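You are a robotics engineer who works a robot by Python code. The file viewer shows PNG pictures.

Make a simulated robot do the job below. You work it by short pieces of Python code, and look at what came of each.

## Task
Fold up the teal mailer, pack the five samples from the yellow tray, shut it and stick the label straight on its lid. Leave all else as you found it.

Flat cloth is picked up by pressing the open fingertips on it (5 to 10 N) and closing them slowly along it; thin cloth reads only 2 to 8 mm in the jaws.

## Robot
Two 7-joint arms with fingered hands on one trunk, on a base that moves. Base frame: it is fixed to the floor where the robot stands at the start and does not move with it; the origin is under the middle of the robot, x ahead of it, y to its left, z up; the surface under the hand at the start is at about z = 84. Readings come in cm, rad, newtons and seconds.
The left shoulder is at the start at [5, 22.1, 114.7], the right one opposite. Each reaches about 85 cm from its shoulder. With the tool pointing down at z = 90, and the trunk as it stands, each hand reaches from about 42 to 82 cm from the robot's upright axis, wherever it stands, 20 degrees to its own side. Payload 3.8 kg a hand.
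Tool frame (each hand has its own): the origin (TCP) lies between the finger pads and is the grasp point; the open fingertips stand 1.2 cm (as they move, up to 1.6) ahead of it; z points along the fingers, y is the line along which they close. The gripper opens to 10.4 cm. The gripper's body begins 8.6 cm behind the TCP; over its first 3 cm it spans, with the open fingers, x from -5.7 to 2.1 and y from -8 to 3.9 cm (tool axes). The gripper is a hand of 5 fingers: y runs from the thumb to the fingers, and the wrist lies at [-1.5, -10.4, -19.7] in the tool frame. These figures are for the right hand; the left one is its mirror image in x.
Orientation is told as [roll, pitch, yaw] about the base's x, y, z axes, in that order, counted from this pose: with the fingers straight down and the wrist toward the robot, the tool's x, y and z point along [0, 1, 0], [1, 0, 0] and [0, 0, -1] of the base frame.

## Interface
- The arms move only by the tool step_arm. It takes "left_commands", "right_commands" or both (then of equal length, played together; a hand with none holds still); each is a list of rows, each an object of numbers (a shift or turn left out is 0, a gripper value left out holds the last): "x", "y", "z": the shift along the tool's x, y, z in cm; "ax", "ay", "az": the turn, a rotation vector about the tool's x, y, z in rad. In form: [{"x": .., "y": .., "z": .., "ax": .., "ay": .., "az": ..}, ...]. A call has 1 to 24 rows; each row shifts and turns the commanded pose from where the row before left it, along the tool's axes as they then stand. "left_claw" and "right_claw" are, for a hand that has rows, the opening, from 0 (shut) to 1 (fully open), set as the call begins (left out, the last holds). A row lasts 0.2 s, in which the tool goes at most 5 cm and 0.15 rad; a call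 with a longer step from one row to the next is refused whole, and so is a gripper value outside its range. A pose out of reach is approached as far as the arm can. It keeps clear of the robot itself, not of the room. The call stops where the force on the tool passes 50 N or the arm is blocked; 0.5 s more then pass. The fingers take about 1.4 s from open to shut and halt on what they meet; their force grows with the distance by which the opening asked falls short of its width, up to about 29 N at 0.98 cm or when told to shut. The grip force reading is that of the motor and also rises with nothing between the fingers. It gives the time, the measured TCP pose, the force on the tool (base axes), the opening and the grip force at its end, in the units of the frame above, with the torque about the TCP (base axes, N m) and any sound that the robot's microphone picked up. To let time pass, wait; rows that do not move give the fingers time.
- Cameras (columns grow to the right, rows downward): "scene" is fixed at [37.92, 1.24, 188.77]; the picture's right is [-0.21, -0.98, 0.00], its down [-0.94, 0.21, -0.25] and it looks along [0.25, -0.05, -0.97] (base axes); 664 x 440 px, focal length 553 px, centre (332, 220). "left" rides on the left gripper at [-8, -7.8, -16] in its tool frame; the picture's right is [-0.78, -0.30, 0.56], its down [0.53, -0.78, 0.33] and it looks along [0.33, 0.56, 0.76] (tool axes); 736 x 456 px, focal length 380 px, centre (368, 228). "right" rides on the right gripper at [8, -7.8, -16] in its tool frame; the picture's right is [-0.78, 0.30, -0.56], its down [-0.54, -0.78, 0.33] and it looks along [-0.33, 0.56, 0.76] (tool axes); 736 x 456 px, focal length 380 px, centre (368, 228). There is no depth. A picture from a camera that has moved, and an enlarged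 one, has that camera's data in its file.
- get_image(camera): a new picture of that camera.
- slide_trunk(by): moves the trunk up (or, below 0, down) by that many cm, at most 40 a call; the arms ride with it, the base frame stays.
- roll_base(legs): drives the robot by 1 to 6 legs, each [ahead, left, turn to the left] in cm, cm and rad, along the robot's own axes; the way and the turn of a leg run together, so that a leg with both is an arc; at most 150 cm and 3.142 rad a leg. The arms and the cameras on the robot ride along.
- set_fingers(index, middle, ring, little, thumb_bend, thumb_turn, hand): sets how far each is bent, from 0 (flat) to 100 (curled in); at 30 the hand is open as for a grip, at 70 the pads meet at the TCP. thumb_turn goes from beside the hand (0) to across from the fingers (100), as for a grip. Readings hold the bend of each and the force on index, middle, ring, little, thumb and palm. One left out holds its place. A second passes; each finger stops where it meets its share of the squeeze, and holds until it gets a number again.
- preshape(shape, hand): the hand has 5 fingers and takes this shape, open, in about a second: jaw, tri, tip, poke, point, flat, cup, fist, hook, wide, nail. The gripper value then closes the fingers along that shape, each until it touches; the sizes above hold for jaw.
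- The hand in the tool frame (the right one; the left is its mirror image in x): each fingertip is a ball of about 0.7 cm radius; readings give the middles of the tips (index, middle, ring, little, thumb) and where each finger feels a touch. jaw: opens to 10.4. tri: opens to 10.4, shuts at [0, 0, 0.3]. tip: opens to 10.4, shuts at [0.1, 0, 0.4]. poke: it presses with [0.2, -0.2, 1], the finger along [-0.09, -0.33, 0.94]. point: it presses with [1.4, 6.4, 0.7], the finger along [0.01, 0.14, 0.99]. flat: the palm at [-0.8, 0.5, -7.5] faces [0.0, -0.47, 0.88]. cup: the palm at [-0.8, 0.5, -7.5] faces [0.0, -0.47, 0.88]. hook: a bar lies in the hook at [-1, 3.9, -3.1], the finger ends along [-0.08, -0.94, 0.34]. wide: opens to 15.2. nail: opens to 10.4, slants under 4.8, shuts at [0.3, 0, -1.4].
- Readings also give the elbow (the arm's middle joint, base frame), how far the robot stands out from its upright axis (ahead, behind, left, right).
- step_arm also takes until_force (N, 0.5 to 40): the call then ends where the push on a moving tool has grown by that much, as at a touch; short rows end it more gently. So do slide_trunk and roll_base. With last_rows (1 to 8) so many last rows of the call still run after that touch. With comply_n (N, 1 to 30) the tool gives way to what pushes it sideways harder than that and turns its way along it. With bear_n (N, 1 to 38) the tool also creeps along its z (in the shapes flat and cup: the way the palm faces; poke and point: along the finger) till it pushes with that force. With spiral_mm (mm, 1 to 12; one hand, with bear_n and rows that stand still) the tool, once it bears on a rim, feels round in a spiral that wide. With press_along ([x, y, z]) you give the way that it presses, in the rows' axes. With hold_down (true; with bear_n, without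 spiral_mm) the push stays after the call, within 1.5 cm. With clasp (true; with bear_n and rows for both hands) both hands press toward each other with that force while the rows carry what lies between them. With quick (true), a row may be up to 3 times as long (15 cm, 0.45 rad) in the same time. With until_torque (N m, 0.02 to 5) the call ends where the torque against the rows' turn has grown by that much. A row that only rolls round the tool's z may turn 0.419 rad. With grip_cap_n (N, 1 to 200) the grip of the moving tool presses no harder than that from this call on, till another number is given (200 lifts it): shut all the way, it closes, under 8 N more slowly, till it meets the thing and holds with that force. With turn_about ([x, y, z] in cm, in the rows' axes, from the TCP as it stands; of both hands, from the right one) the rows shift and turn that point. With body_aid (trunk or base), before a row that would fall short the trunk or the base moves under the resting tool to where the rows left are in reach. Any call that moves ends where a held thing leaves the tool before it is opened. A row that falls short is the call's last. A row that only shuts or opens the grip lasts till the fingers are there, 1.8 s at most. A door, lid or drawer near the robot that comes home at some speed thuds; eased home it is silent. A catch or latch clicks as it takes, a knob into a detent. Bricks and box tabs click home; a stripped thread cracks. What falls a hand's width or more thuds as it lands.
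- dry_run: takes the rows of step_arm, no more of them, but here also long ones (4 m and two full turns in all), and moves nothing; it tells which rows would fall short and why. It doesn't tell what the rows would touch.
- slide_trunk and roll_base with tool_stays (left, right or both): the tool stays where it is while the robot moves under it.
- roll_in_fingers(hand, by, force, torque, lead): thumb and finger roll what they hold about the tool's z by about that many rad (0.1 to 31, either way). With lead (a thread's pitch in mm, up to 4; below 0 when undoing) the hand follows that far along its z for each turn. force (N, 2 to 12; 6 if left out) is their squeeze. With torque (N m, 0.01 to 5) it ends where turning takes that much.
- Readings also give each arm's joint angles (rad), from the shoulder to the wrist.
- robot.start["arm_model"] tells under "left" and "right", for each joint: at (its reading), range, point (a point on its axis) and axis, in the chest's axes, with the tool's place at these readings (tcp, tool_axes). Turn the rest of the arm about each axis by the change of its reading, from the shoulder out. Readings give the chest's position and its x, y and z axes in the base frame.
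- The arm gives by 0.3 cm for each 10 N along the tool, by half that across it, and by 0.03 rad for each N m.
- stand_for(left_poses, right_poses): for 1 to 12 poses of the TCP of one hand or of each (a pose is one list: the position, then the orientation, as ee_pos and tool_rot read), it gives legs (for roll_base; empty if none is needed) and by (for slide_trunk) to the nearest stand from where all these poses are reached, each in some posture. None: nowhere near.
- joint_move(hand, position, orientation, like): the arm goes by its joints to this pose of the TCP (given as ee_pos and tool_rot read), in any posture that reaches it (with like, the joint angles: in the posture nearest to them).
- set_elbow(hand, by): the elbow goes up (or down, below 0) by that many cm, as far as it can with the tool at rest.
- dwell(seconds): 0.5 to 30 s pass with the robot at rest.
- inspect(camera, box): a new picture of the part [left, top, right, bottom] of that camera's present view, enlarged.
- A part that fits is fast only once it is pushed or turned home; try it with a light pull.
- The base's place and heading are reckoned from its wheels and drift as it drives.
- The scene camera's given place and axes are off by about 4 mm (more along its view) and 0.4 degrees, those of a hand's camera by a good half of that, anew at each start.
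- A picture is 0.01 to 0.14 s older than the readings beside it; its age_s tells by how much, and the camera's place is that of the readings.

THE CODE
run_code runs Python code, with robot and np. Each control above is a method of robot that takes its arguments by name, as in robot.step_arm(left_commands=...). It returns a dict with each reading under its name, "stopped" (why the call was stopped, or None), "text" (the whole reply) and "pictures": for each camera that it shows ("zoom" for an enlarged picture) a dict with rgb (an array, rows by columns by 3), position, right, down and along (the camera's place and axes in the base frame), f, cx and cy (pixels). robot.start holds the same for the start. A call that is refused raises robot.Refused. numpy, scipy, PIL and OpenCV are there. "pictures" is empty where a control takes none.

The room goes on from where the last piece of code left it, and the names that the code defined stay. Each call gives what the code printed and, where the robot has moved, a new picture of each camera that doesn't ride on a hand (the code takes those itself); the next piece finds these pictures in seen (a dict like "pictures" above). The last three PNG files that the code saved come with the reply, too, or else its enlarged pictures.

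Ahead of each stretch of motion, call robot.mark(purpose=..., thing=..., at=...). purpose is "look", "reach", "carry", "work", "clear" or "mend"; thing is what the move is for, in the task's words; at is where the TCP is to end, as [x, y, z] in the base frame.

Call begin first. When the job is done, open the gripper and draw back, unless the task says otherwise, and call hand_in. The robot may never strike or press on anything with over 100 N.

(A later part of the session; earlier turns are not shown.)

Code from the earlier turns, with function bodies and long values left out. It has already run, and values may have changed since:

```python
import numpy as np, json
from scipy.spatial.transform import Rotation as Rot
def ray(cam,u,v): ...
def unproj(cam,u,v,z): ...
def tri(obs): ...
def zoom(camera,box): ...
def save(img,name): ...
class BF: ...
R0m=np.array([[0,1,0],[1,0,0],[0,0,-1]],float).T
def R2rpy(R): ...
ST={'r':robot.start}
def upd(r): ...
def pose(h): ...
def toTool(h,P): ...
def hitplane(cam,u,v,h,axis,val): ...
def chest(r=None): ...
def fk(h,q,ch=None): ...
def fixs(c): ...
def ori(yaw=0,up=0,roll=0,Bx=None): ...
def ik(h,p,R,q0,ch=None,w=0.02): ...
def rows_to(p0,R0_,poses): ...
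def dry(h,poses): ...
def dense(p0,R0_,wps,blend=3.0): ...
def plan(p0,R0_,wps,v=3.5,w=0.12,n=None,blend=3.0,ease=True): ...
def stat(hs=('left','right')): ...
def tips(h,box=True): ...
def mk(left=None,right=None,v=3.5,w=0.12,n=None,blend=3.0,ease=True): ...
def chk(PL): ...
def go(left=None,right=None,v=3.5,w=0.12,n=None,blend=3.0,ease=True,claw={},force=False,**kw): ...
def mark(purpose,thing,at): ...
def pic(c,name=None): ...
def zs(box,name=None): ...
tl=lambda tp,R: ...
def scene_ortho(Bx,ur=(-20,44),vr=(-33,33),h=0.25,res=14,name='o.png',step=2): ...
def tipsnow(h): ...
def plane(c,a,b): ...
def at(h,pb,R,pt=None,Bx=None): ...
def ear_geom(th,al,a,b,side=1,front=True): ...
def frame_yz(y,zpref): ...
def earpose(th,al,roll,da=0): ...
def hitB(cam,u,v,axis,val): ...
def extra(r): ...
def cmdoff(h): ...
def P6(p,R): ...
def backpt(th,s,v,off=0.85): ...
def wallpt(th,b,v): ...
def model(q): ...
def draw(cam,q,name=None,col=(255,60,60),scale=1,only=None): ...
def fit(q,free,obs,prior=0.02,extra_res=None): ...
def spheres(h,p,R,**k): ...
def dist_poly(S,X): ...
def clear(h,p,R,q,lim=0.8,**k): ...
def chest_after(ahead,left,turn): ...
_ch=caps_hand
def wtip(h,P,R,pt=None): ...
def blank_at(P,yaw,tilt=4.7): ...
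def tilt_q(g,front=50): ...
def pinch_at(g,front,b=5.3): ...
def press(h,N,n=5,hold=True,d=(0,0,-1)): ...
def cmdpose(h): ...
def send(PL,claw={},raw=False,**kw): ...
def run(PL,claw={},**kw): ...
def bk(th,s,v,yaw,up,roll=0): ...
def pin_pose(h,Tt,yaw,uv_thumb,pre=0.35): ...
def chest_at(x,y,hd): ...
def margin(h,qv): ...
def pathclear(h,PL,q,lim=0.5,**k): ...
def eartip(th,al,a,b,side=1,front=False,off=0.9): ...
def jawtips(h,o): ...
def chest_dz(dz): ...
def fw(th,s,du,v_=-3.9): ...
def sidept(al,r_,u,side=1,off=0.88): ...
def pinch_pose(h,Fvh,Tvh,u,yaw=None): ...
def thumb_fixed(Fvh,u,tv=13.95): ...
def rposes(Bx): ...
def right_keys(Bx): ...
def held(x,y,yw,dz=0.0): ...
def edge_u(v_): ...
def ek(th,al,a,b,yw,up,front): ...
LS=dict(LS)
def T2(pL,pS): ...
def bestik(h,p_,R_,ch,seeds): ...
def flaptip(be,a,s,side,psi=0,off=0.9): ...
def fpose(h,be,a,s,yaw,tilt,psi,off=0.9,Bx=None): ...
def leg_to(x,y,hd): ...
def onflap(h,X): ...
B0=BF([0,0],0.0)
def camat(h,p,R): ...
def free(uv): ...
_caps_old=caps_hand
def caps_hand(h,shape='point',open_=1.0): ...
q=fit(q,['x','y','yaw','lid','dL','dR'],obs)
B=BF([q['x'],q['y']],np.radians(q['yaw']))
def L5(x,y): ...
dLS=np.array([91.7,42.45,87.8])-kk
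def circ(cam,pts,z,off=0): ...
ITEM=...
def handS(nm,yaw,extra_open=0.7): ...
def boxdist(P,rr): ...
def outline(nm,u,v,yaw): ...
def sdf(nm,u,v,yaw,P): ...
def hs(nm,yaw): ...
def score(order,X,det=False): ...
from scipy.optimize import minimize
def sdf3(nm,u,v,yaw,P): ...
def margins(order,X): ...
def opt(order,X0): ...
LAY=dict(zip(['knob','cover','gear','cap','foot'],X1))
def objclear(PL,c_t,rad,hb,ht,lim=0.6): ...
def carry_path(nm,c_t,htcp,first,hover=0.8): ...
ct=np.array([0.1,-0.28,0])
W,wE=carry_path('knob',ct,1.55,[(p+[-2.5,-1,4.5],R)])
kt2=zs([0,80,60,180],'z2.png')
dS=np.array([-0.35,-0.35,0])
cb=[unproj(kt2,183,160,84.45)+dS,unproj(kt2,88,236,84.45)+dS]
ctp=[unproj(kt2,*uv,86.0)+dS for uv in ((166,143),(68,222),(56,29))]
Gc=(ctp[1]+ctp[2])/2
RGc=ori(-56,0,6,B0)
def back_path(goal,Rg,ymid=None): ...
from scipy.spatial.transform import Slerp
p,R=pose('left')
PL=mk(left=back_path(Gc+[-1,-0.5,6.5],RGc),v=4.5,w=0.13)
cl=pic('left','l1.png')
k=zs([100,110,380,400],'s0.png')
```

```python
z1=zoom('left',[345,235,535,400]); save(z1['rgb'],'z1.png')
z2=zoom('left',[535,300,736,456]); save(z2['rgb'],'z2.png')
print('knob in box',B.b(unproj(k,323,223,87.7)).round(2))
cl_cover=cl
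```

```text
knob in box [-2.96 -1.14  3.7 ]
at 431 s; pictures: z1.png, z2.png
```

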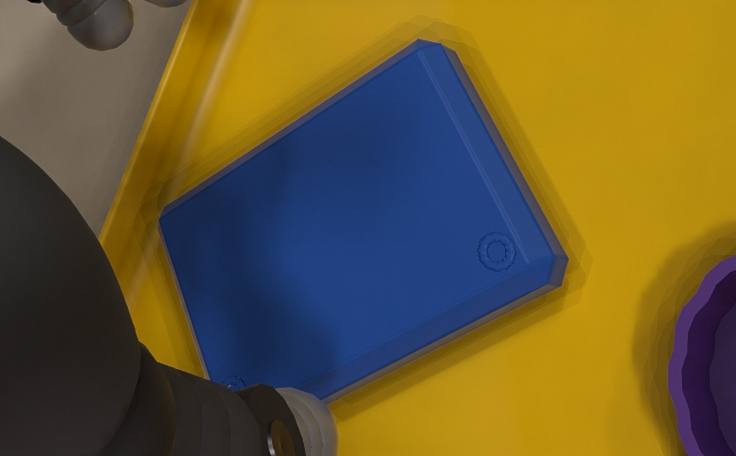

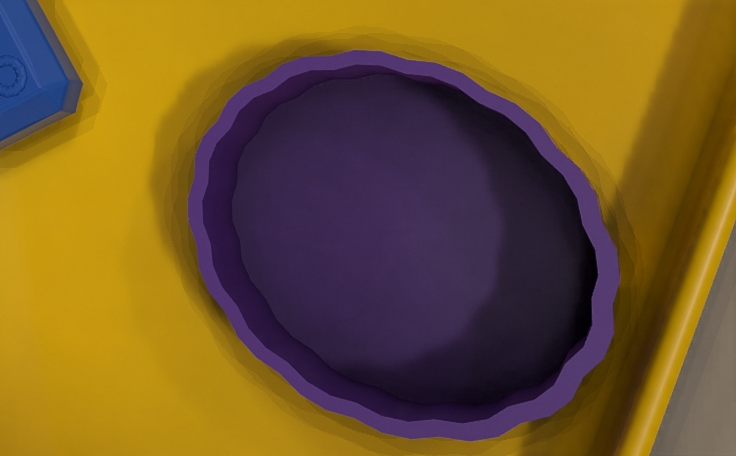

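```python
print('logo',tri([(z1,497,251),(kt2,74,204)]))
for z in (85.8,86.1):
    C4=[unproj(z1,*uv,z) for uv in ((419,43),(527,265),(163,217))]; print(z,np.round(C4,2))
print('bottom corners',[unproj(z1,*uv,84.45).round(2) for uv in ((445,45),(566,275))])
rim=((365,50),(260,78),(198,150),(191,230),(240,335),(330,412),(460,440),(575,398),(619,275),(575,168),(470,76))
rimS=((52,275),(98,296),(104,335),(78,372),(35,388),(0,372),(10,293))
for z in (86.6,86.9,87.2): print(z,circ(z2,rim,z),circ(kt2,rimS,z,dS))
```

```text
logo (array([95.78310815, 51.94913993, 86.62022883]), [0.22007228887964397, 0.2200722888796561])
85.8 [[ 98.14  47.6   85.8 ]
 [ 95.25  52.18  85.8 ]
 [104.97  52.34  85.8 ]]
86.1 [[ 97.98  47.67  86.1 ]
 [ 95.13  52.18  86.1 ]
 [104.72  52.34  86.1 ]]
bottom corners [array([98.16, 47.34, 84.45]), array([94.94, 52.25, 84.45])]
86.6 (array([89.59, 53.55]), np.float64(5.39), np.float64(0.04)) (array([89.77, 53.27]), np.float64(5.3), np.float64(0.07))
86.9 (array([89.55, 53.53]), np.float64(5.32), np.float64(0.04)) (array([89.62, 53.12]), np.float64(5.29), np.float64(0.07))
87.2 (array([89.51, 53.51]), np.float64(5.24), np.float64(0.03)) (array([89.47, 52.96]), np.float64(5.27), np.float64(0.07))
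at 431 s; pictures: none, as the robot has not moved
```

```python
Gc=np.array([99.85,52.2,85.72]); RGc=ori(-56.3,0,6,B0)
mark('reach','blue cover sample',Gc)
r=go(left=[(Gc+[-0.1,0,2.5],RGc),(Gc,RGc)],v=2.0,blend=1.5); stat(('left',))
if not r['stopped'] and abs(r['left_force'][2])<4:
    mark('work','blue cover sample (grip)',Gc)
    r=upd(robot.step_arm(left_commands=[{}]*7,left_claw=0.0,grip_cap_n=14)); extra(r); stat(('left',)); print(r['left_fingertips'],r['left_grasp_force'])
cl=pic('left','l1.png')
```

```text
left n 5 err [ 0.11 -0.12 -0.01] 0.005
L tcp [99.96 52.08 85.71] box [13.16 51.43  1.71] rpy [  6.2  -0.2 -56.4] F [-0.2, 0.6, 0.3] w 7.6 ff [0.0, 0.1, 0.0, 0.0, 0.0, 0.1] q [1.18, 0.78, -0.51, 0.66, 1.27, -1.14, -0.96]
  > left_mean force: [0.12, 0.06, 0.26]
  > left_touch: [[-0.93, 2.89, 0.5], [0.89, 2.81, 0.41], -, -, [-0.02, -3.18, 0.26]]
  > right_mean force: [-0.02, -0.3, 0.01]
L tcp [99.97 52.07 85.69] box [13.18 51.42  1.69] rpy [  6.2  -0.2 -56.3] F [0.4, -0.6, 0.1] w 5.4 ff [6.7, 7.5, 0.0, 0.1, 13.6, 0.1] q [1.18, 0.78, -0.51, 0.66, 1.27, -1.14, -0.96]
[[-0.88, 3.25, 0.35], [0.94, 3.34, 0.37], [2.5, -0.71, -6.33], [3.66, -0.77, -6.84], [0.01, -3.71, 0.29]] 13.9
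at 435 s; pictures: scene, l1.png
```

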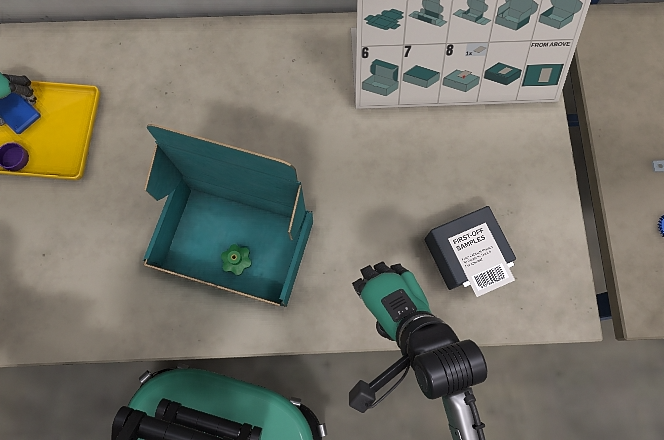

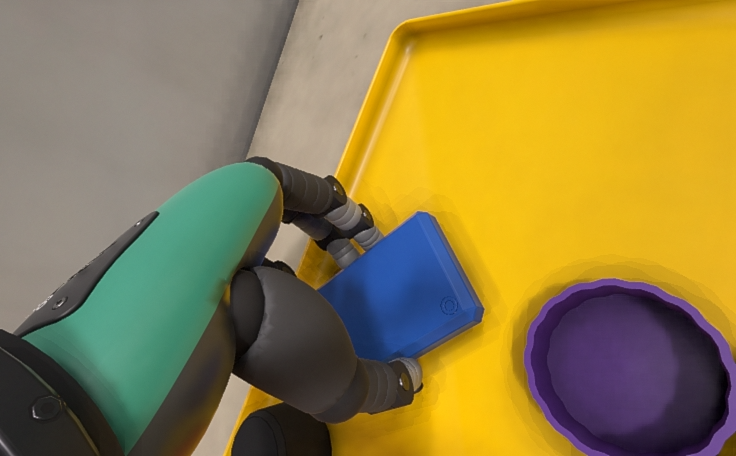

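```python
p,R=pose('left'); Rl=ori(-56.3,0,0,B0)
E=[Rl.T@(unproj(cl,*uv,84.6)-p) for uv in ((430,213),(483,313))]; print(np.round(E,2))
ct=np.array([(E[0][0]+E[1][0])/2+4.3,-0.17,0]); print(ct)
def carry_path(nm,c_t,htcp,first,hover=0.8,roll=0,up0=0):
    u,v,yw=LAY[nm]; Rp=ori(yw,0,roll); y0_=np.degrees(ST['r']['left_tool_rot'][2]-B.ang)
    yy=lambda f:ori(y0_+(yw-y0_)*f,0,roll)
    end=B.w([u,v,htcp])-ori(yw,0,0)@np.array([c_t[0],c_t[1],0]); e=B.b(end)
    mid=[(B.w([min(e[0],-4.8),e[1]+2.5,12.3]),yy(0.97))] if e[0]<0 else [(B.w([-7,min(e[1]+7,6),12.6]),yy(0.95)),(B.w([e[0]-1.5,e[1]-0.2,12.0]),Rp)]
    return first+[(B.w([-2.0,29,12.3]),yy(0.4)),(B.w([-7.5,17,12.6]),yy(0.75))]+mid+[(end+[0,0,7.5],Rp),(end+[0,0,hover],Rp)],(end,Rp)
W,wE=carry_path('cover',ct,85.69-84.45+0.33,[(p+[0,0,2.5],R),(p+[-4,-2,7.5],R)],roll=6)
PL=mk(left=W,v=4.2,w=0.13,blend=2.5); print(len(PL['left']))
PL['left']=[(p+[0,0,0.5],R)]+PL['left']
pathclear('left',PL,q,1.2,shape='tri',open_=0.55); objclear(PL,ct,4.6,1.3,-0.4,1.0); print(chk(PL)); print(clear('left',*wE,q,1.0,shape='tri',open_=0.63))
for p_,R_ in PL['left'][:5]: print(p_.round(1))
```

```text
[[-4.05  2.79  1.09]
 [-4.12 -3.05  1.09]]
[ 0.21495884 -0.17        0.        ]
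21
0 [13.2 51.4  2.2] {'thumb-table': 1.2, 'finger-table': 1.0}
19 [ 3.  -6.2  8.5] {'finger-back': 0.7, 'finger-lid': 0.5, 'fist-lid': 1.1}
20 [ 3.1 -6.2  4.4] {'finger-back': 0.4, 'fist-back': 1.0, 'finger-lid': 0.4, 'fist-lid': 1.1}
21 [ 3.1 -6.2  2.4] {'thumb-base': 1.1, 'finger-base': 0.8, 'finger-back': 0.4, 'fist-back': 1.1, 'finger-table': 1.1}
obj 19 [ 3.  -6.2  8.5] {'back': 0.7, 'lid': 0.7}
obj 20 [ 3.1 -6.2  4.4] {'back': 0.6}
obj 21 [ 3.1 -6.2  2.4] {'back': 0.7}
True
{'thumb-base': 0.3, 'finger-base': 0.0, 'finger-back': 0.3, 'thumb-table': 0.6, 'finger-table': 0.3}
[100.   52.1  86.2]
[99.8 52.  87.7]
[97.7 51.  91. ]
[94.8 49.5 93.3]
[91.2 47.7 93.9]
at 435 s; pictures: scene
```

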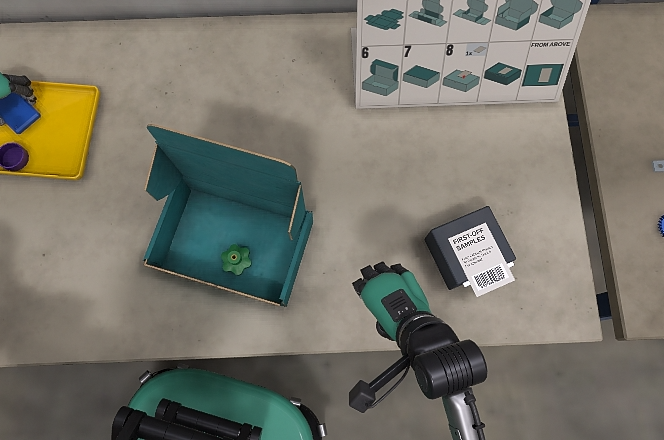

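```python
LAY['cover']=np.array([2.7,-6.4,-7.0]); LAY['knob'][:2]=[-2.96,-1.14]
order=['knob','cover','gear','cap','foot']
m=margins(order,np.array([LAY[n] for n in order])); print({a:round(float(b),2) for a,b in m.items() if 'cover' in a and b<1.0})
W,wE=carry_path('cover',ct,85.69-84.45+0.33,[(p+[0,0,2.5],R),(p+[-4,-2,7.5],R)],roll=6,hover=1.2)
PL=mk(left=W,v=4.2,w=0.13,blend=2.5); PL['left']=[(p+[0,0,0.5],R)]+PL['left']
mark('carry','blue cover sample',wE[0])
r=run(PL); stat(('left',))
cl=pic('left','l1.png');k=zs([100,110,380,400],'s0.png')
```

```text
{'cover-box': 0.81, 'cover-walls': 0.33, 'cover-knob': 0.42, 'caphand-cover': 0.38}
  > left_touch: [[-0.83, 2.92, 0.39], [0.91, 2.83, 0.4], -, -, [-0.01, -3.14, 0.28]]
left n 22 err [-0.12  0.07  0.12] 0.006
L tcp [62.63  6.4  86.89] box [ 2.71 -6.63  2.89] rpy [  5.8  -0.1 -36.3] F [0.2, -0.3, 0.4] w 5.34 ff [6.3, 7.1, 0.0, 0.0, 13.3, 0.0] q [1.29, 0.17, -1.33, 1.57, 0.52, -1.53, 1.1]
at 440 s; pictures: scene, l1.png, s0.png
```

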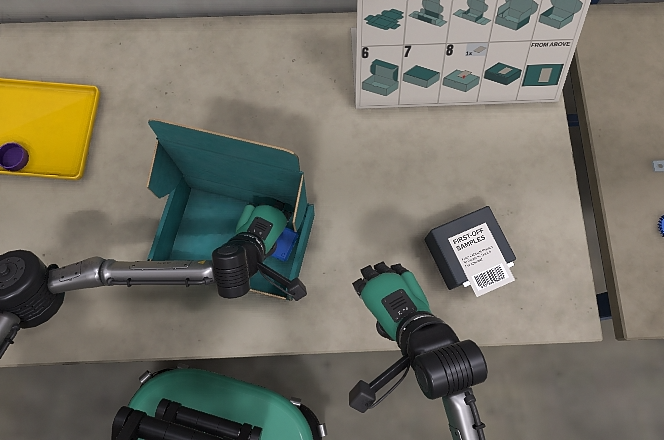

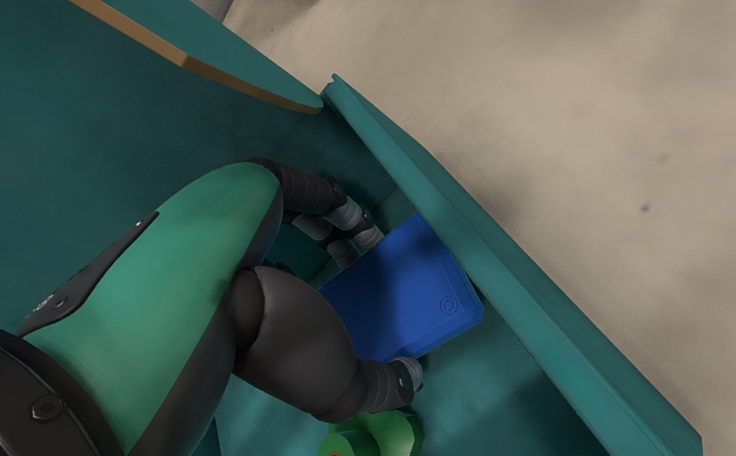

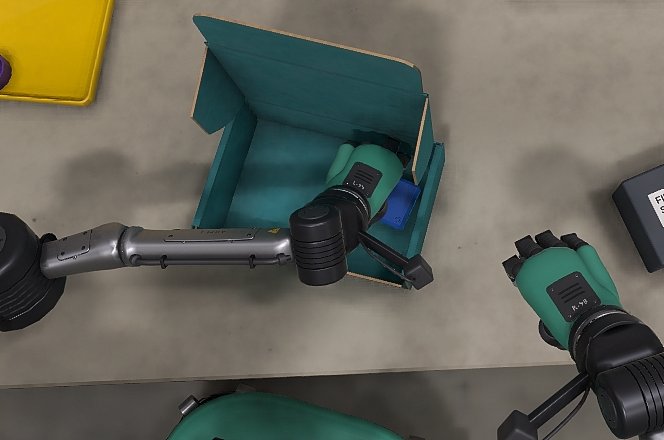

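```python
obs=[(k,'dL',6,192,117),(k,'dL',5,209,134),(k,'dL',7,206,43),(k,'dR',6,413,169),(k,'dR',7,427,96),(k,'back',2,444,143),(k,'front',2,402,286),(cl,'dR',5,184,62),(cl,'back',2,335,75)]
q=fit(q,['x','y','yaw','lid','dL','dR'],obs); B=BF([q['x'],q['y']],np.radians(q['yaw']))
p,R=pose('left'); print(B.b(p).round(2),np.degrees(ST['r']['left_tool_rot'][2]-B.ang),clear('left',p,R,q,2,shape='tri',open_=0.55))
draw(cl,q,'l1.png'); print(ST['r']['left_elbow'])
```

```text
{'x': 64.02, 'y': 12.75, 'yaw': -26.5, 'lid': -1.52, 'dL': 89.38, 'dR': 89.89} res cm [0.08 0.07 0.16 0.11 0.2  0.27 0.17 0.09 0.2 ]
[ 1.59 -6.31  2.89] -9.766854968320931 {'thumb-base': 1.6, 'finger-base': 1.4, 'finger-back': 2.0, 'thumb-table': 1.9, 'finger-table': 1.7}
[58.89, 44.41, 103.03]
at 440 s; pictures: l1.png
```

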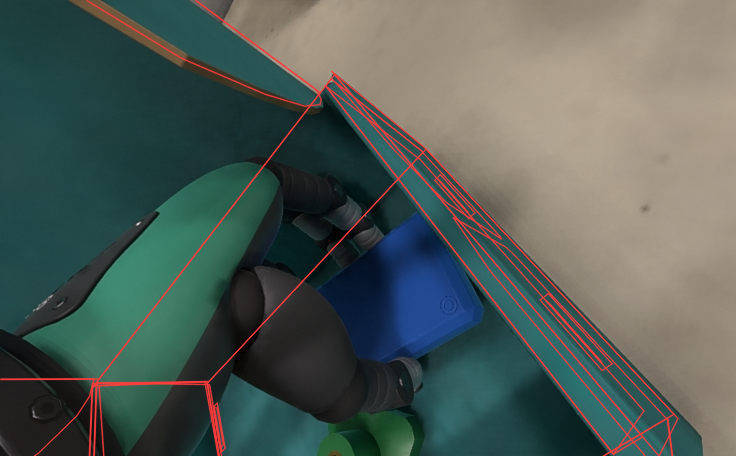

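```python
z1=zs([230,160,310,240],'z1.png'); cr=pic('right','r1.png'); z2=zoom('left',[240,140,420,290]); save(z2['rgb'],'z2.png')
```

```text
at 440 s; pictures: z1.png, r1.png, z2.png
```

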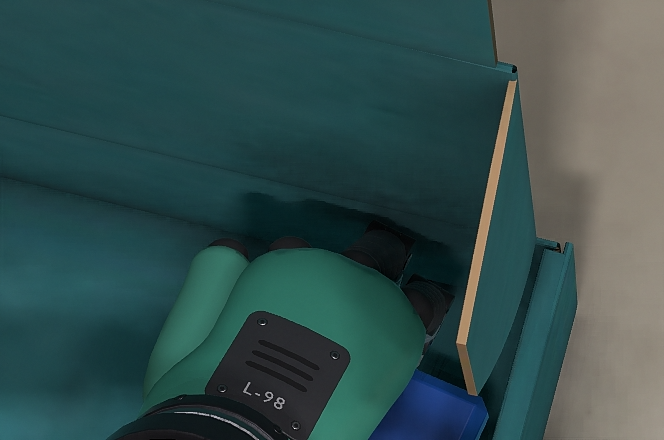

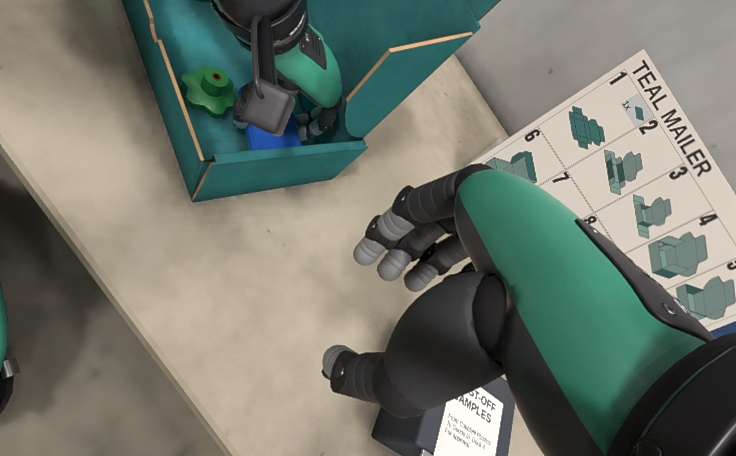

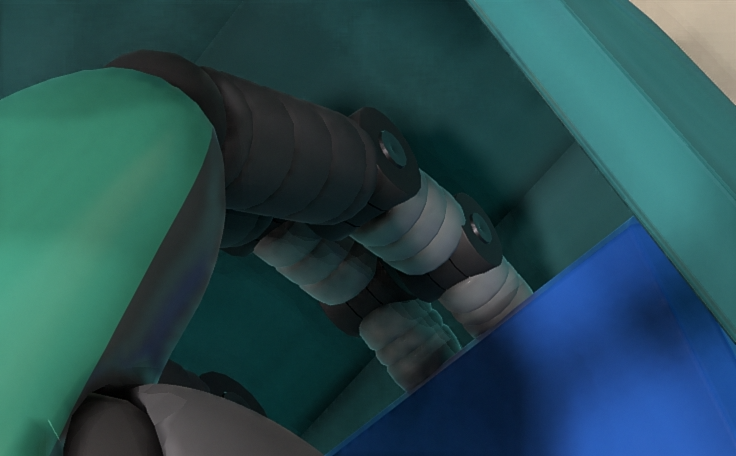

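```python
p,R=pose('left')
for nm,uv in (('middle',(394,226)),('index',(436,282)),('ring',(292,237)),('little',(228,240))):
    print(nm,[((R.T@(unproj(z1,*uv,z)-p)).round(1).tolist(),round(B.b(unproj(z1,*uv,z))[0],2)) for z in (89.5,90.5,91.5)])
c_=z2
def on_x(cam,u,v,xt):
    o=R.T@(cam['position']-p); d=R.T@ray(cam,u,v); return (o+d*(xt-o[0])/d[0]).round(2)
print('index PIP',on_x(z2,392,150,-1.75),'DIP',on_x(z2,480,226,-1.65),'MCP',on_x(z2,205,90,-1.8))
print(ST['r']['left_fingertips'])
```

```text
middle [([1.2, 6.6, -2.5], np.float64(8.26)), ([1.1, 6.4, -3.5], np.float64(7.99)), ([1.0, 6.1, -4.5], np.float64(7.73))]
index [([-0.9, 5.4, -2.7], np.float64(6.7)), ([-1.0, 5.2, -3.7], np.float64(6.45)), ([-1.1, 5.0, -4.7], np.float64(6.2))]
ring [([4.2, 4.8, -2.2], np.float64(7.04)), ([4.1, 4.6, -3.2], np.float64(6.79)), ([3.9, 4.4, -4.2], np.float64(6.53))]
little [([6.1, 3.9, -2.0], np.float64(6.41)), ([6.0, 3.7, -3.0], np.float64(6.16)), ([5.8, 3.5, -4.0], np.float64(5.91))]
index PIP [-1.75  4.11 -3.56] DIP [-1.65  3.76 -1.12] MCP [-1.8   2.6  -7.93]
[[-0.88, 3.25, 0.35], [0.94, 3.34, 0.37], [2.57, -0.5, -6.45], [3.64, -0.63, -6.97], [0.01, -3.71, 0.29]]
at 440 s; pictures: none, as the robot has not moved
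```

```python
def caps_hand(h,shape='point',open_=1.0):
    if shape not in('tri','jaw'): return _caps_old(h,shape,open_)
    C=[c for c in _ch(h,'jaw',open_) if c[3] not in('finger',)]; m=np.array([1 if h=='left' else -1,1,1.]); y=0.75+5.1*open_
    F=[(-0.9,3.2+2.0*open_,0.38),(0.9,4.55+1.9*open_,0.38)] if shape=='tri' else [(-0.7,3.2+2.0*open_,0.3),(1.1,4.55+1.9*open_,0.4),(2.9,3.7+2.0*open_,0.0),(4.4,2.8+2.0*open_,-1.6)]
    for x,yp,dz in F:
        pts=[(x*1.1,2.5,-7.9),(x,yp,-3.55+min(dz,0)*0.6),(x,(y+yp)/2+0.1,-1.45+dz),(x,y,dz)]
        C+=[(np.array(pts[i])*m,np.array(pts[i+1])*m,r,'finger') for i,r in enumerate([0.95,0.85,0.72])]
    if shape=='tri':
        for x,yp in ((3.2,3.7),(5.0,2.8)):
            pts=[(x,2.0,-7.6),(x,yp,-3.4),(x-0.4,0.8,-3.3),(x-0.8,-0.6,-6.3)]
            C+=[(np.array(pts[i])*m,np.array(pts[i+1])*m,r,'fist') for i,r in enumerate([0.95,0.9,0.75])]
    return C
kn=B.b(tri([(cr,215,75),(cl,338,455)])[0]); print('knob',kn.round(2),B.b(unproj(cr,215,75,87.7)).round(2))
ITEM['cap'].update(r=2.68,w=5.35,top=2.4,h=1.8)
def rawS(nm): return spheres('left',np.zeros(3),np.eye(3),shape='tri',open_=(ITEM[nm]['w']+0.4)/10.4)[:2]
HR={nm:rawS(nm) for nm in ITEM}
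def margins(order,X):
    m={}
    for i,nm in enumerate(order):
        u,v,yw,up=X[i]; O=outline(nm,u,v,yw)
        if nm!='knob':
            S_,rr=HR[nm]; P=S_@ori(yw,up,6 if nm=='cover' else 0,B0).T+[u,v,ITEM[nm]['h']+0.25+(ITEM[nm]['w']/2*abs(np.sin(np.radians(up))) if nm in('cover','gear') else 0)]
            m[nm+'-box']=boxdist(P,rr); m[nm+'-walls']=min(O[:,0].min()+7.75,8.2-O[:,0].max(),11.5-np.abs(O[:,1]).max())
        for j in range(i):
            m[nm+'hand-'+order[j]]=(sdf3(order[j],*X[j][:3],P)-rr).min()+0.15; m[nm+'-'+order[j]]=min(sdf(order[j],*X[j][:3],O).min(),sdf(nm,u,v,yw,outline(order[j],*X[j][:3])).min(),sdf(order[j],*X[j][:3],np.array([[u,v]]))[0])+0.15
    return m
UPB={'cover':(0,12),'gear':(-6,6),'cap':(-12,12),'foot':(-20,20)}
def opt(order,X0,fixed,maxiter=30,pr=True):
    fr=order[len(fixed):]; sc=np.tile([1,1,20.,20.],len(fr))
    full=lambda x:np.r_[np.array(fixed,float),(x*sc).reshape(-1,4)]
    f=lambda x:np.log(np.exp(-6*np.array(list(margins(order,full(x)).values()))).sum())/6+0.0015*np.abs(full(x)[:,3]).sum()
    bd=[b for n in fr for b in [(-6,6),(-9,9),(-5.2,1.5),(UPB[n][0]/20,UPB[n][1]/20)]]
    s=minimize(f,np.array(X0,float).ravel()/sc,method='L-BFGS-B',bounds=bd,options=dict(maxiter=maxiter,eps=0.02)); X=full(s.x)
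    m=margins(order,X)
    if pr: print(order[len(fixed):],X[len(fixed):].round(1).tolist(),{a:round(float(b),2) for a,b in sorted(m.items(),key=lambda t:t[1])[:6]})
    return X
FX=[[-3.0,-1.14,0,0]]
Xa=opt(['knob','cover','gear','cap','foot'],[[2.4,-6.2,-8,10],[1.4,5.3,0,4],[-4.3,-6.8,-60,8],[-5,6,-70,-5]],FX)
Xb=opt(['knob','cover','gear','cap','foot'],[[2.4,-6.2,-8,10],[-3.5,5.5,-75,-4],[-4.3,-6.8,-60,8],[4,2.5,0,18]],FX)
Xc=opt(['knob','cover','gear','cap','foot'],[[1,-7,-20,10],[-3.5,5.5,-75,-4],[3.5,0.5,0,12],[4,6,0,18]],FX)
Xd=opt(['knob','cover','gear','foot','cap'],[[2.4,-6.2,-8,10],[-3.5,5.5,-75,-4],[-4.5,-7,-60,15],[3.5,2.5,0,12]],FX)
```

```text
knob [-3.65 -1.44  4.03] [-3.45 -1.14  3.7 ]
['cover', 'gear', 'cap', 'foot'] [[2.3, -6.2, -8.8, 12.0], [1.3, 5.3, 0.8, 6.0], [-4.5, -6.8, -62.5, 7.8], [-4.9, 6.0, -70.6, -3.6]] {'cap-box': 0.18, 'cover-box': 0.19, 'foot-walls': 0.3, 'cover-knob': 0.32, 'caphand-cover': 0.35, 'foot-gear': 0.36}
['cover', 'gear', 'cap', 'foot'] [[2.2, -6.3, -11.7, 12.0], [-3.7, 7.0, -47.7, -5.9], [-4.7, -6.7, -63.5, 5.8], [2.7, 2.8, 5.4, 19.7]] {'cap-box': 0.14, 'cap-knob': 0.28, 'cover-box': 0.29, 'caphand-cover': 0.35, 'cap-walls': 0.37, 'cover-walls': 0.44}
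['cover', 'gear', 'cap', 'foot'] [[1.7, -6.4, -16.4, 6.2], [-3.6, 7.2, -45.6, -0.2], [2.6, 0.6, -33.5, 12.0], [3.5, 5.7, 18.1, 19.4]] {'cover-walls': 0.13, 'foot-cap': 0.14, 'cap-cover': 0.18, 'foot-box': 0.19, 'cap-box': 0.27, 'cover-knob': 0.27}
['cover', 'gear', 'foot', 'cap'] [[2.2, -6.1, -13.6, 12.0], [-3.6, 7.2, -47.5, -6.0], [-4.5, -6.9, -63.5, 9.9], [1.7, 3.1, 3.5, 10.9]] {'foot-box': 0.26, 'cover-box': 0.34, 'foothand-knob': 0.44, 'foothand-cover': 0.48, 'caphand-gear': 0.5, 'cover-knob': 0.51}
at 440 s; pictures: none, as the robot has not moved
```

```python
z3=zoom('right',[170,50,260,130]); save(z3['rgb'],'z3.png')
FX=[[-3.45,-1.2,0,0]]
UPB['cover']=(0,8); UPB['gear']=(-2,2)
Xa=opt(['knob','cover','gear','cap','foot'],[[2.0,-6.2,-10,6],[1.0,5.3,0,0],[-4.5,-6.8,-60,8],[-5,6,-70,-5]],FX)
Xd=opt(['knob','cover','gear','foot','cap'],[[2.0,-6.2,-13,6],[-3.6,7.2,-47,0],[-4.5,-7,-60,10],[2,3,0,10]],FX)
Xe=opt(['knob','cover','cap','gear','foot'],[[2.0,-6.2,-13,6],[2.3,2,0,10],[-3.6,7.2,-47,0],[-4.5,-7,-60,10]],FX)
```

```text
['cover', 'gear', 'cap', 'foot'] [[2.0, -6.2, -6.7, 8.0], [1.1, 5.3, 0.2, 0.2], [-4.7, -6.9, -62.5, 6.2], [-5.0, 6.0, -70.6, -4.1]] {'cap-box': 0.06, 'foot-walls': 0.16, 'cover-box': 0.18, 'caphand-knob': 0.2, 'foot-gear': 0.25, 'cap-knob': 0.29}
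['cover', 'gear', 'foot', 'cap'] [[1.8, -6.2, -12.2, 8.0], [-3.6, 7.2, -45.9, -1.4], [-4.5, -6.9, -61.1, 7.8], [2.0, 2.9, 1.5, 11.1]] {'foot-box': 0.21, 'foothand-cover': 0.25, 'foothand-knob': 0.29, 'cover-box': 0.38, 'foot-knob': 0.48, 'cover-knob': 0.52}
['cover', 'cap', 'gear', 'foot'] [[1.8, -6.4, -9.7, 8.0], [2.1, 0.9, -27.1, 12.0], [-3.6, 7.5, -42.8, -1.5], [-4.7, -6.9, -62.2, 7.0]] {'foot-box': 0.16, 'cover-box': 0.33, 'foothand-knob': 0.33, 'cap-cover': 0.39, 'cover-knob': 0.4, 'gearhand-cap': 0.4}
at 440 s; pictures: z3.png
```

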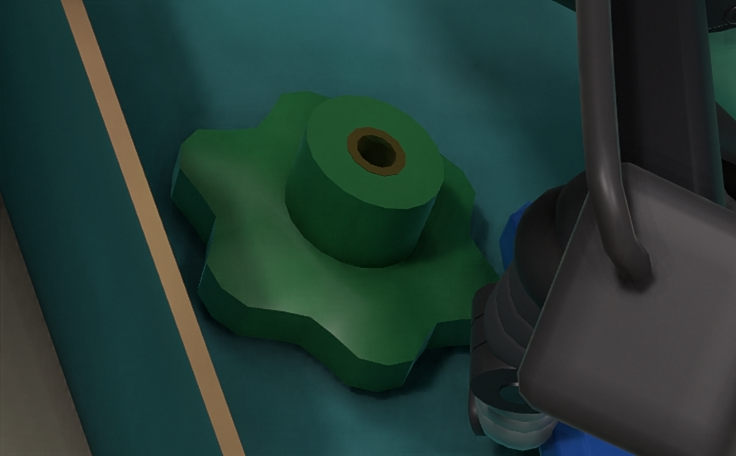

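```python
print('knob',B.b(unproj(z3,376,151,87.68)).round(2))
LAY={'knob':np.array(FX[0]),'cover':np.array([1.8,-6.3,-11,7]),'gear':Xd[2],'foot':Xd[3],'cap':Xd[4]}
Rp=ori(-11,0,0)@ori(0,7,6,B0)@R0m.T@R0m if False else ori(-11,7,6)
end=B.w([1.8,-6.3,1.95])-ori(-11,0,0)@np.array([ct[0],ct[1],0])
print(B.b(end).round(2),clear('left',end,Rp,q,1.0,shape='tri',open_=0.6))
p,R=pose('left')
r=send({'left':plan(p,R,[(end+[0,0,0.6],Rp)],0.5,0.07)+[(end+[0,0,dz],Rp) for dz in (0.3,0.05,-0.2,-0.4)]},until_force=2); stat(('left',))
cl=pic('left','l1.png');cr=pic('right','r1.png')
```

```text
knob [-3.35 -1.29  3.68]
[ 1.93 -6.54  1.95] {'thumb-base': 0.2, 'finger-base': 0.9, 'finger-back': 0.0, 'thumb-table': 0.5}
  > left_touch: [[-0.78, 2.86, 0.46], [0.84, 2.83, 0.49], -, -, [-0.03, -3.22, 0.43]]
  > stopped in row 6 (left hand): the force on the tool changed by as much as was asked; the commanded pose now lies on the row's line, as far along as the tool got
STOPPED stopped in row 6 (left hand): the force on the tool changed by as much as was asked; the commanded pose now lies on the row's line, as far along as the tool got
left n 6 err [0.16 0.1  0.28] 0.008
L tcp [62.98  6.14 85.83] box [ 2.02 -6.38  1.83] rpy [  6.   -6.5 -37.5] F [-0.5, -0.1, 0.3] w 5.3 ff [6.3, 7.0, 0.0, 0.0, 14.0, 0.1] q [1.26, 0.2, -1.38, 1.62, 0.39, -1.47, 1.15]
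at 442 s; pictures: scene, l1.png, r1.png
```

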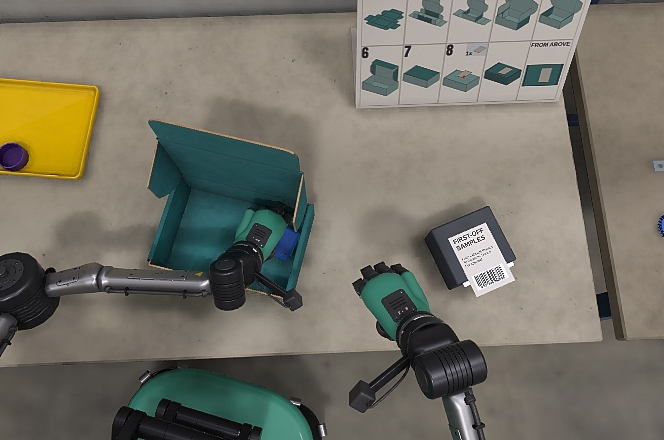

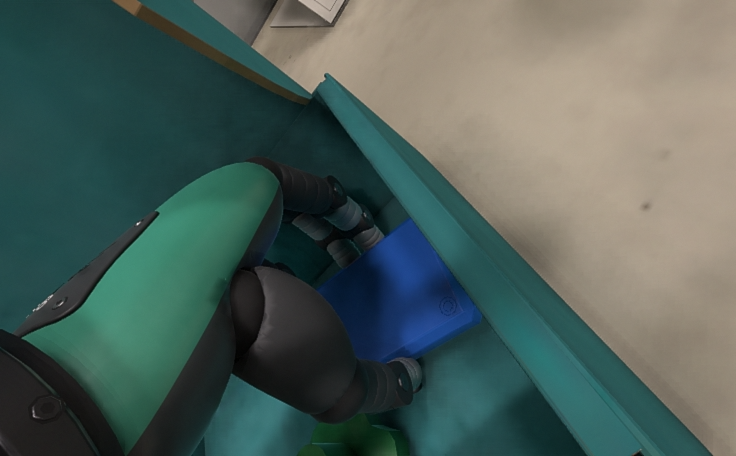

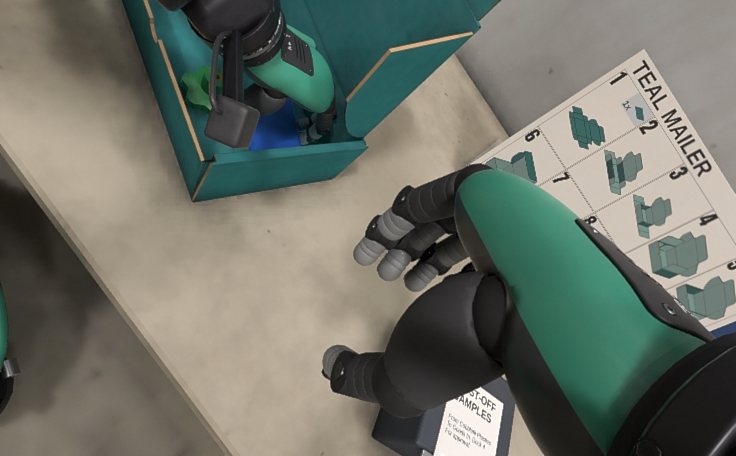

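```python
def back_path(goal,Rg):
    p,R=pose('left'); b=B.b(p); sl=Slerp([0,1],Rot.from_matrix([R,Rg])); Q=lambda f:sl(f).as_matrix()
    if b[0]>0: W=[(p+[0,0,2.6],R),(B.w([b[0]-2.5,b[1]+0.5,9.0]),R),(B.w([-7.0,min(b[1]+6,5.0),12.6]),Q(0.1))]
    else: W=[(p+[0,0,4.0],R),(B.w([b[0]-0.3,b[1],10.5]),R),(B.w([-7.5,b[1]+4.0,12.6]),Q(0.05))]
    return W+[(B.w([-9.0,17,12.8]),Q(0.3)),(B.w([-3.5,28,12.3]),Q(0.55)),(goal,Rg)]
Gg=np.array([96.4,63.4,85.7]); RGg=ori(-19,0,0,B0)
p,R=pose('left'); Wb=back_path(Gg+[-1.5,-1.0,7],RGg)
P1=[(p,R),(p+[0,0,0.2],R)]+plan(p+[0,0,0.2],R,Wb,4.3,0.13,blend=2.0)
PL={'left':P1}; print(len(P1)); pathclear('left',PL,q,1.2,shape='tri',open_=0.6)
if chk(PL):
    mark('clear','blue cover sample',Wb[2][0])
    r=send({'left':P1[:7]},claw={'left':0.6})
    mark('reach','orange gear sample',Gg)
    r=send({'left':P1[7:]},claw={'left':0.82},raw=True); stat(('left',))
cl=pic('left','l1.png');k=zs([100,110,380,400],'s0.png')
```

```text
22
0 [ 2.  -6.4  1.8] {'thumb-base': 0.1, 'finger-base': 0.7, 'finger-back': -0.1, 'finger-lid': 1.2, 'thumb-table': 0.4, 'finger-table': 1.0}
1 [ 2.  -6.4  2. ] {'thumb-base': 0.3, 'finger-base': 0.9, 'finger-back': -0.1, 'finger-lid': 1.1, 'thumb-table': 0.6}
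2 [ 1.9 -6.4  4.1] {'finger-back': -0.0, 'finger-lid': -0.0}
left n 7 err [ 0.04  0.06 -0.1 ] 0.005
left n 15 err [-0.51  0.2   0.16] 0.006
L tcp [94.39 62.6  92.86] box [ 4.94 58.16  8.86] rpy [  0.1   0.2 -18.7] F [-0.3, -0.2, 0.3] w 8.63 ff [0.0, 0.0, 0.0, 0.1, 0.0, 0.0] q [0.99, 1.38, -0.76, 1.33, 1.38, -0.98, 0.07]
at 448 s; pictures: scene, l1.png, s0.png
```

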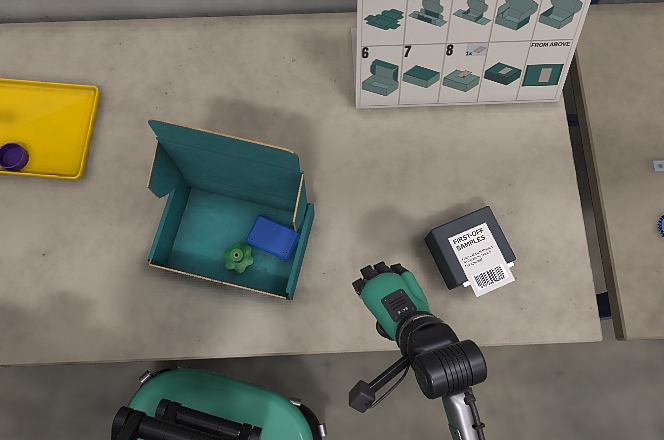

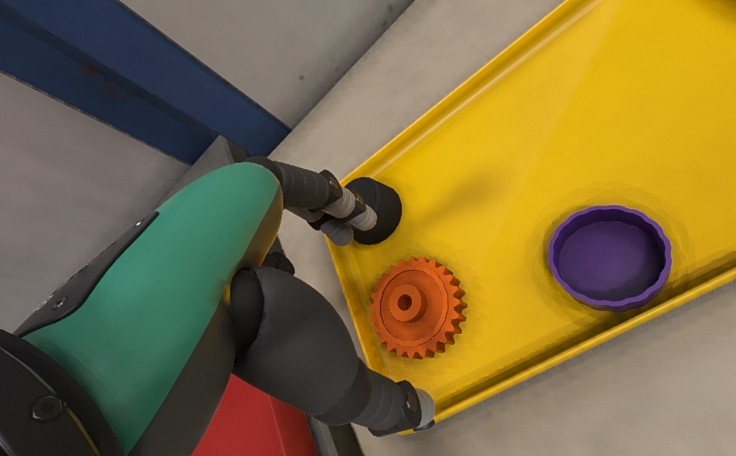

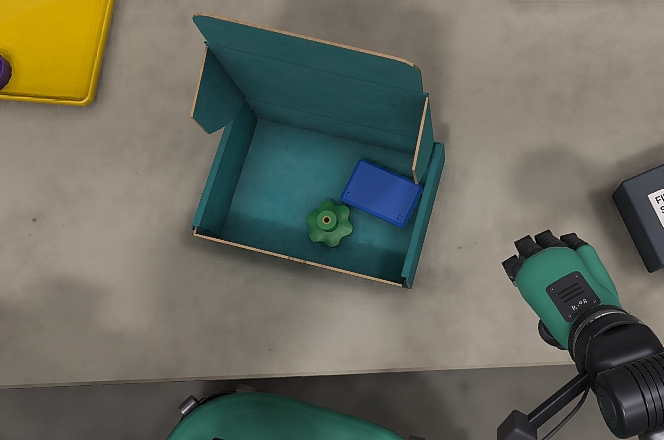

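```python
cl_gear=cl
z1=zoom('left',[335,165,495,375]); save(z1['rgb'],'z1.png')
z2=zs([200,195,310,300],'z2.png')
```

```text
at 448 s; pictures: z1.png, z2.png
```

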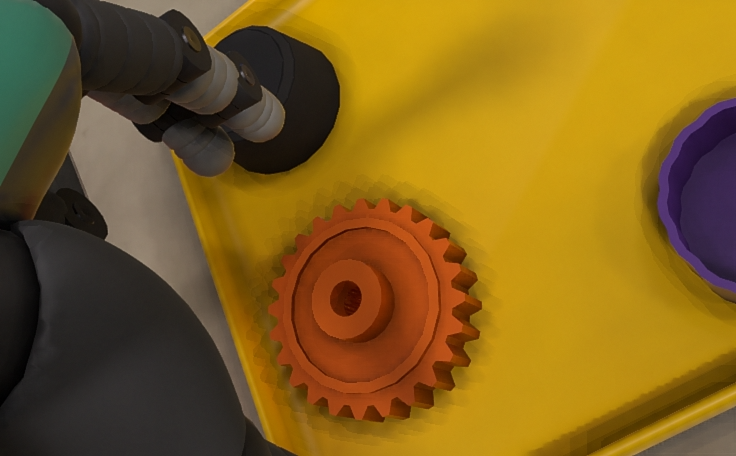

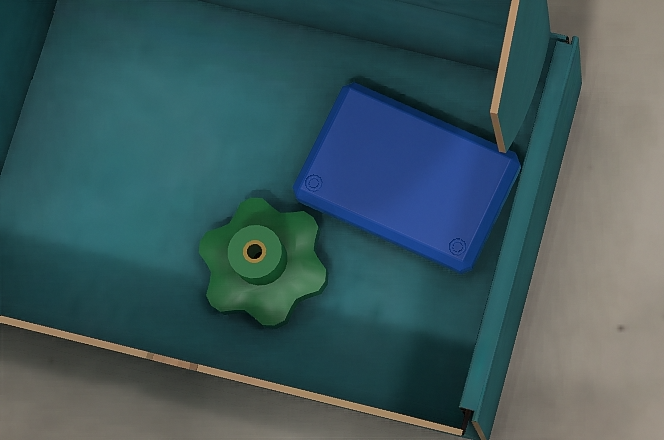

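```python
obs=[(k,'front',1,193,234),(k,'dL',6,192,117),(k,'dL',5,209,134),(k,'dL',7,206,43),(z2,'dR',6,493,112),(z2,'dR',5,503,151),(k,'dR',7,427,96),(z2,'back',2,576,38),(z2,'front',2,463,432)]
q=fit(q,['x','y','yaw','lid','dL','dR','front'],obs); B=BF([q['x'],q['y']],np.radians(q['yaw']))
print('knob',B.b(unproj(z2,254,251,87.68)).round(2)); CC=np.array([B.b(unproj(z2,*uv,85.3)) for uv in ((347,82),(523,157),(468,274),(292,198))]); print(CC.round(2),CC.mean(0))
print('hub',tri([(z1,346,298),(dict(LS,position=LS['position']+dLS),*L5(116,460))]))
top=((362,199),(436,229),(463,297),(446,362),(371,410),(311,399),(274,335),(276,283),(302,236))
bot=((481,304),(478,335),(454,387),(408,416),(475,272))
for z in (85.5,85.8): print(z,circ(z1,top,z))
print('bottom',[np.linalg.norm(unproj(z1,*uv,84.45)[:2]-circ(z1,top,85.65)[0]).round(2) for uv in bot], [unproj(z1,346,298,z).round(2) for z in (86.4,86.8)])
print('foot bottom',circ(z1,((331,62),(340,95),(333,130),(305,162),(275,174),(250,172)),84.45))
print('cap',circ(cl,((605,206),(560,222),(548,258),(570,290),(612,306),(658,287),(671,250),(645,214)),86.8))
for uv in ((400,434),(520,383),(700,296)): print('near rim',unproj(cl,*uv,85.7).round(1))
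for uv in ((328,240),(362,350)): print('left rim',unproj(cl,*uv,85.7).round(1))
```

```text
{'x': 64.11, 'y': 12.82, 'yaw': -26.31, 'lid': -1.39, 'dL': 90.18, 'dR': 88.5, 'front': 83.1} res cm [0.08 0.06 0.06 0.1  0.02 0.   0.08 0.26 0.07]
knob [-3.4  -0.96  3.68]
[[  5.62  -2.37   1.3 ]
 [  4.13 -11.18   1.3 ]
 [ -1.73 -10.15   1.3 ]
 [ -0.27  -1.43   1.3 ]] [ 1.93838439 -6.28293334  1.3       ]
hub (array([96.06913674, 63.08563178, 86.92485288]), [0.05751287839007557, 0.05751287839007492])
85.5 (array([96.38, 63.12]), np.float64(6.71), np.float64(0.08))
85.8 (array([96.23, 63.05]), np.float64(6.62), np.float64(0.08))
bottom [np.float64(3.46), np.float64(3.46), np.float64(3.52), np.float64(3.46), np.float64(3.44)] [array([96.38, 63.17, 86.4 ]), array([96.17, 63.07, 86.8 ])]
foot bottom (array([104.97,  60.74]), np.float64(5.37), np.float64(0.04))
cap (array([89.58, 53.38]), np.float64(5.32), np.float64(0.1))
near rim [91.  69.  85.7]
near rim [88.3 61.4 85.7]
near rim [85.6 52.5 85.7]
left rim [106.1  64.9  85.7]
left rim [96.8 68.  85.7]
at 448 s; pictures: none, as the robot has not moved
```

```python
Gg=np.array([96.2,63.1,85.68]); RGg=ori(-36,0,0,B0)
mark('reach','orange gear sample',Gg)
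r=go(left=[(Gg+[-0.1,0,3.0],RGg),(Gg,RGg)],v=2.0,w=0.12,blend=1.5,claw={'left':0.77}); stat(('left',))
if not r['stopped'] and abs(r['left_force'][2])<4:
    mark('work','orange gear sample (grip)',Gg)
    r=upd(robot.step_arm(left_commands=[{}]*6,left_claw=0.0,grip_cap_n=14)); extra(r); stat(('left',)); print(r['left_fingertips'],r['left_grasp_force'])
cl=pic('left','l1.png')
ITEM['gear'].update(r=3.42,w=6.8); HR['gear']=rawS('gear'); ITEM['foot'].update(r=2.7,w=4.9); HR['foot']=rawS('foot')
FX=[[-3.4,-0.96,0,0],[1.94,-6.28,-9.6,0]]
def margins(order,X,nf=None):
    m={}
    for i,nm in enumerate(order):
        if i<len(FX): continue
        u,v,yw,up=X[i]; O=outline(nm,u,v,yw)
        S_,rr=HR[nm]; P=S_@ori(yw,up,0,B0).T+[u,v,ITEM[nm]['h']+0.25]
        m[nm+'-box']=boxdist(P,rr); m[nm+'-walls']=min(O[:,0].min()+7.75,8.2-O[:,0].max(),11.5-np.abs(O[:,1]).max())
        for j in range(i):
            m[nm+'hand-'+order[j]]=(sdf3(order[j],*X[j][:3],P)-rr).min()+0.15; m[nm+'-'+order[j]]=min(sdf(order[j],*X[j][:3],O).min(),sdf(nm,u,v,yw,outline(order[j],*X[j][:3])).min(),sdf(order[j],*X[j][:3],np.array([[u,v]]))[0])+0.15
    return m
UPB['gear']=(-0.1,0.1)
Xd=opt(['knob','cover','gear','foot','cap'],[[-3.6,7.2,-47,0],[-4.5,-7,-60,10],[2,3,0,10]],FX)
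Xe=opt(['knob','cover','gear','cap','foot'],[[-3.6,7.2,-47,0],[3,2,-20,12],[-4.5,-7,-60,10]],FX)
```

```text
left n 6 err [ 0.09 -0.13 -0.01] 0.004
L tcp [96.29 62.97 85.67] box [ 6.62 59.21  1.67] rpy [ -0.1  -0.1 -35.8] F [-0.8, -0.2, 1.2] w 7.96 ff [0.1, 0.0, 0.0, 0.0, 0.1, 0.0] q [1.0, 1.2, -0.79, 0.99, 1.64, -0.94, -0.55]
  > left_mean force: [0.03, -0.15, 0.03]
  > left_touch: [[-0.75, 3.13, 0.42], [0.86, 3.29, 0.37], -, -, [-0.02, -3.37, 0.33]]
  > right_mean force: [0.06, -0.11, 0.04]
L tcp [96.3  62.97 85.68] box [ 6.63 59.22  1.68] rpy [ -0.1  -0.1 -35.8] F [0.0, -0.1, 0.6] w 5.92 ff [6.6, 6.8, 0.0, 0.1, 13.4, 0.0] q [1.0, 1.2, -0.79, 0.99, 1.64, -0.94, -0.55]
[[-0.8, 3.59, 0.39], [0.96, 3.69, 0.43], [2.52, -0.62, -6.22], [3.6, -0.74, -6.77], [0.03, -3.93, 0.29]] 14.1
['gear', 'foot', 'cap'] [[-3.6, 7.2, -46.3, -0.1], [-4.5, -6.9, -62.2, 8.4], [2.0, 3.0, 0.5, 11.0]] {'foot-box': 0.24, 'foothand-knob': 0.39, 'foothand-cover': 0.45, 'gear-box': 0.49, 'cap-box': 0.52, 'foot-knob': 0.54}
['gear', 'cap', 'foot'] [[-3.6, 7.2, -46.8, -0.1], [2.1, 2.0, -24.7, 12.0], [-4.4, -7.0, -61.1, 8.1]] {'foot-box': 0.22, 'caphand-gear': 0.32, 'foothand-cover': 0.39, 'gear-box': 0.44, 'foothand-knob': 0.47, 'cap-box': 0.53}
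at 452 s; pictures: scene, l1.png
```

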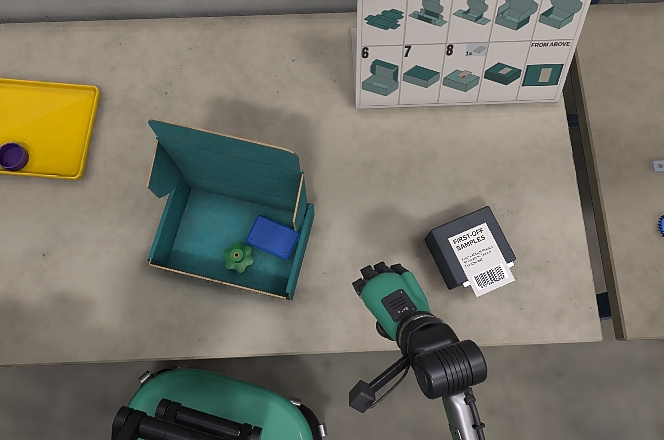

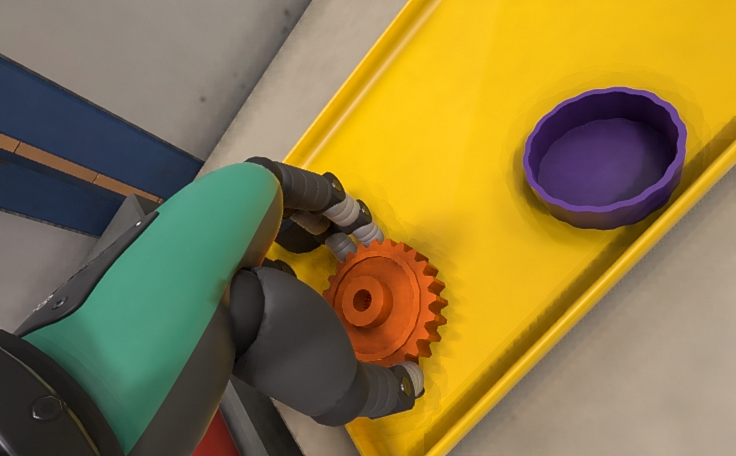

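```python
p,R=pose('left'); ct=R.T@(unproj(cl,363,299,86.92)-p); print(ct.round(2)); ct[2]=0
LAY['gear']=Xd[2]; u,v,yw,up=LAY['gear']; u,v=-3.5,7.0; Rp=ori(yw,0,0)
end=B.w([u,v,85.68-84.45+0.33])-Rp@ct; e=B.b(end); y0_=np.degrees(ST['r']['left_tool_rot'][2]-B.ang); yy=lambda f:ori(y0_+(yw-y0_)*f,0,0)
W=[(p+[0,0,2.8],R),(p+[-3,-2,7.5],R),(B.w([-4,29,12.0]),yy(0.5)),(B.w([-9.0,18,12.3]),yy(0.85)),(B.w([-7.0,8.5,12.0]),Rp),(B.w([e[0]-0.6,e[1]-0.6,10.6]),Rp)]
W2=[(B.w([e[0]-0.1,e[1]-0.3,7.5]),Rp),(end+[0,0,2.0],Rp)]
P1=[(p+[0,0,0.5],R)]+plan(p+[0,0,0.5],R,W,4.2,0.13,blend=2.5); P1+=plan(*P1[-1],W2,1.8,0.1,blend=1.0)
PL={'left':P1}; print(len(P1))
pathclear('left',PL,q,1.3,shape='tri',open_=0.62); objclear(PL,ct,3.42,1.25,-0.2,1.3); print(chk(PL))
```

```text
[ 0.01 -0.35 -1.24]
22
0 [ 6.6 59.2  2.2] {'thumb-table': 1.2, 'finger-table': 1.0}
18 [-3.5  6.4  8. ] {'palm-dL': 1.2}
19 [-3.3  6.5  6.2] {'palm-dL': 1.0}
21 [-3.3  6.7  3.6] {'thumb-spL': 1.0, 'thumb-inL': 1.0}
True
at 452 s; pictures: scene
```

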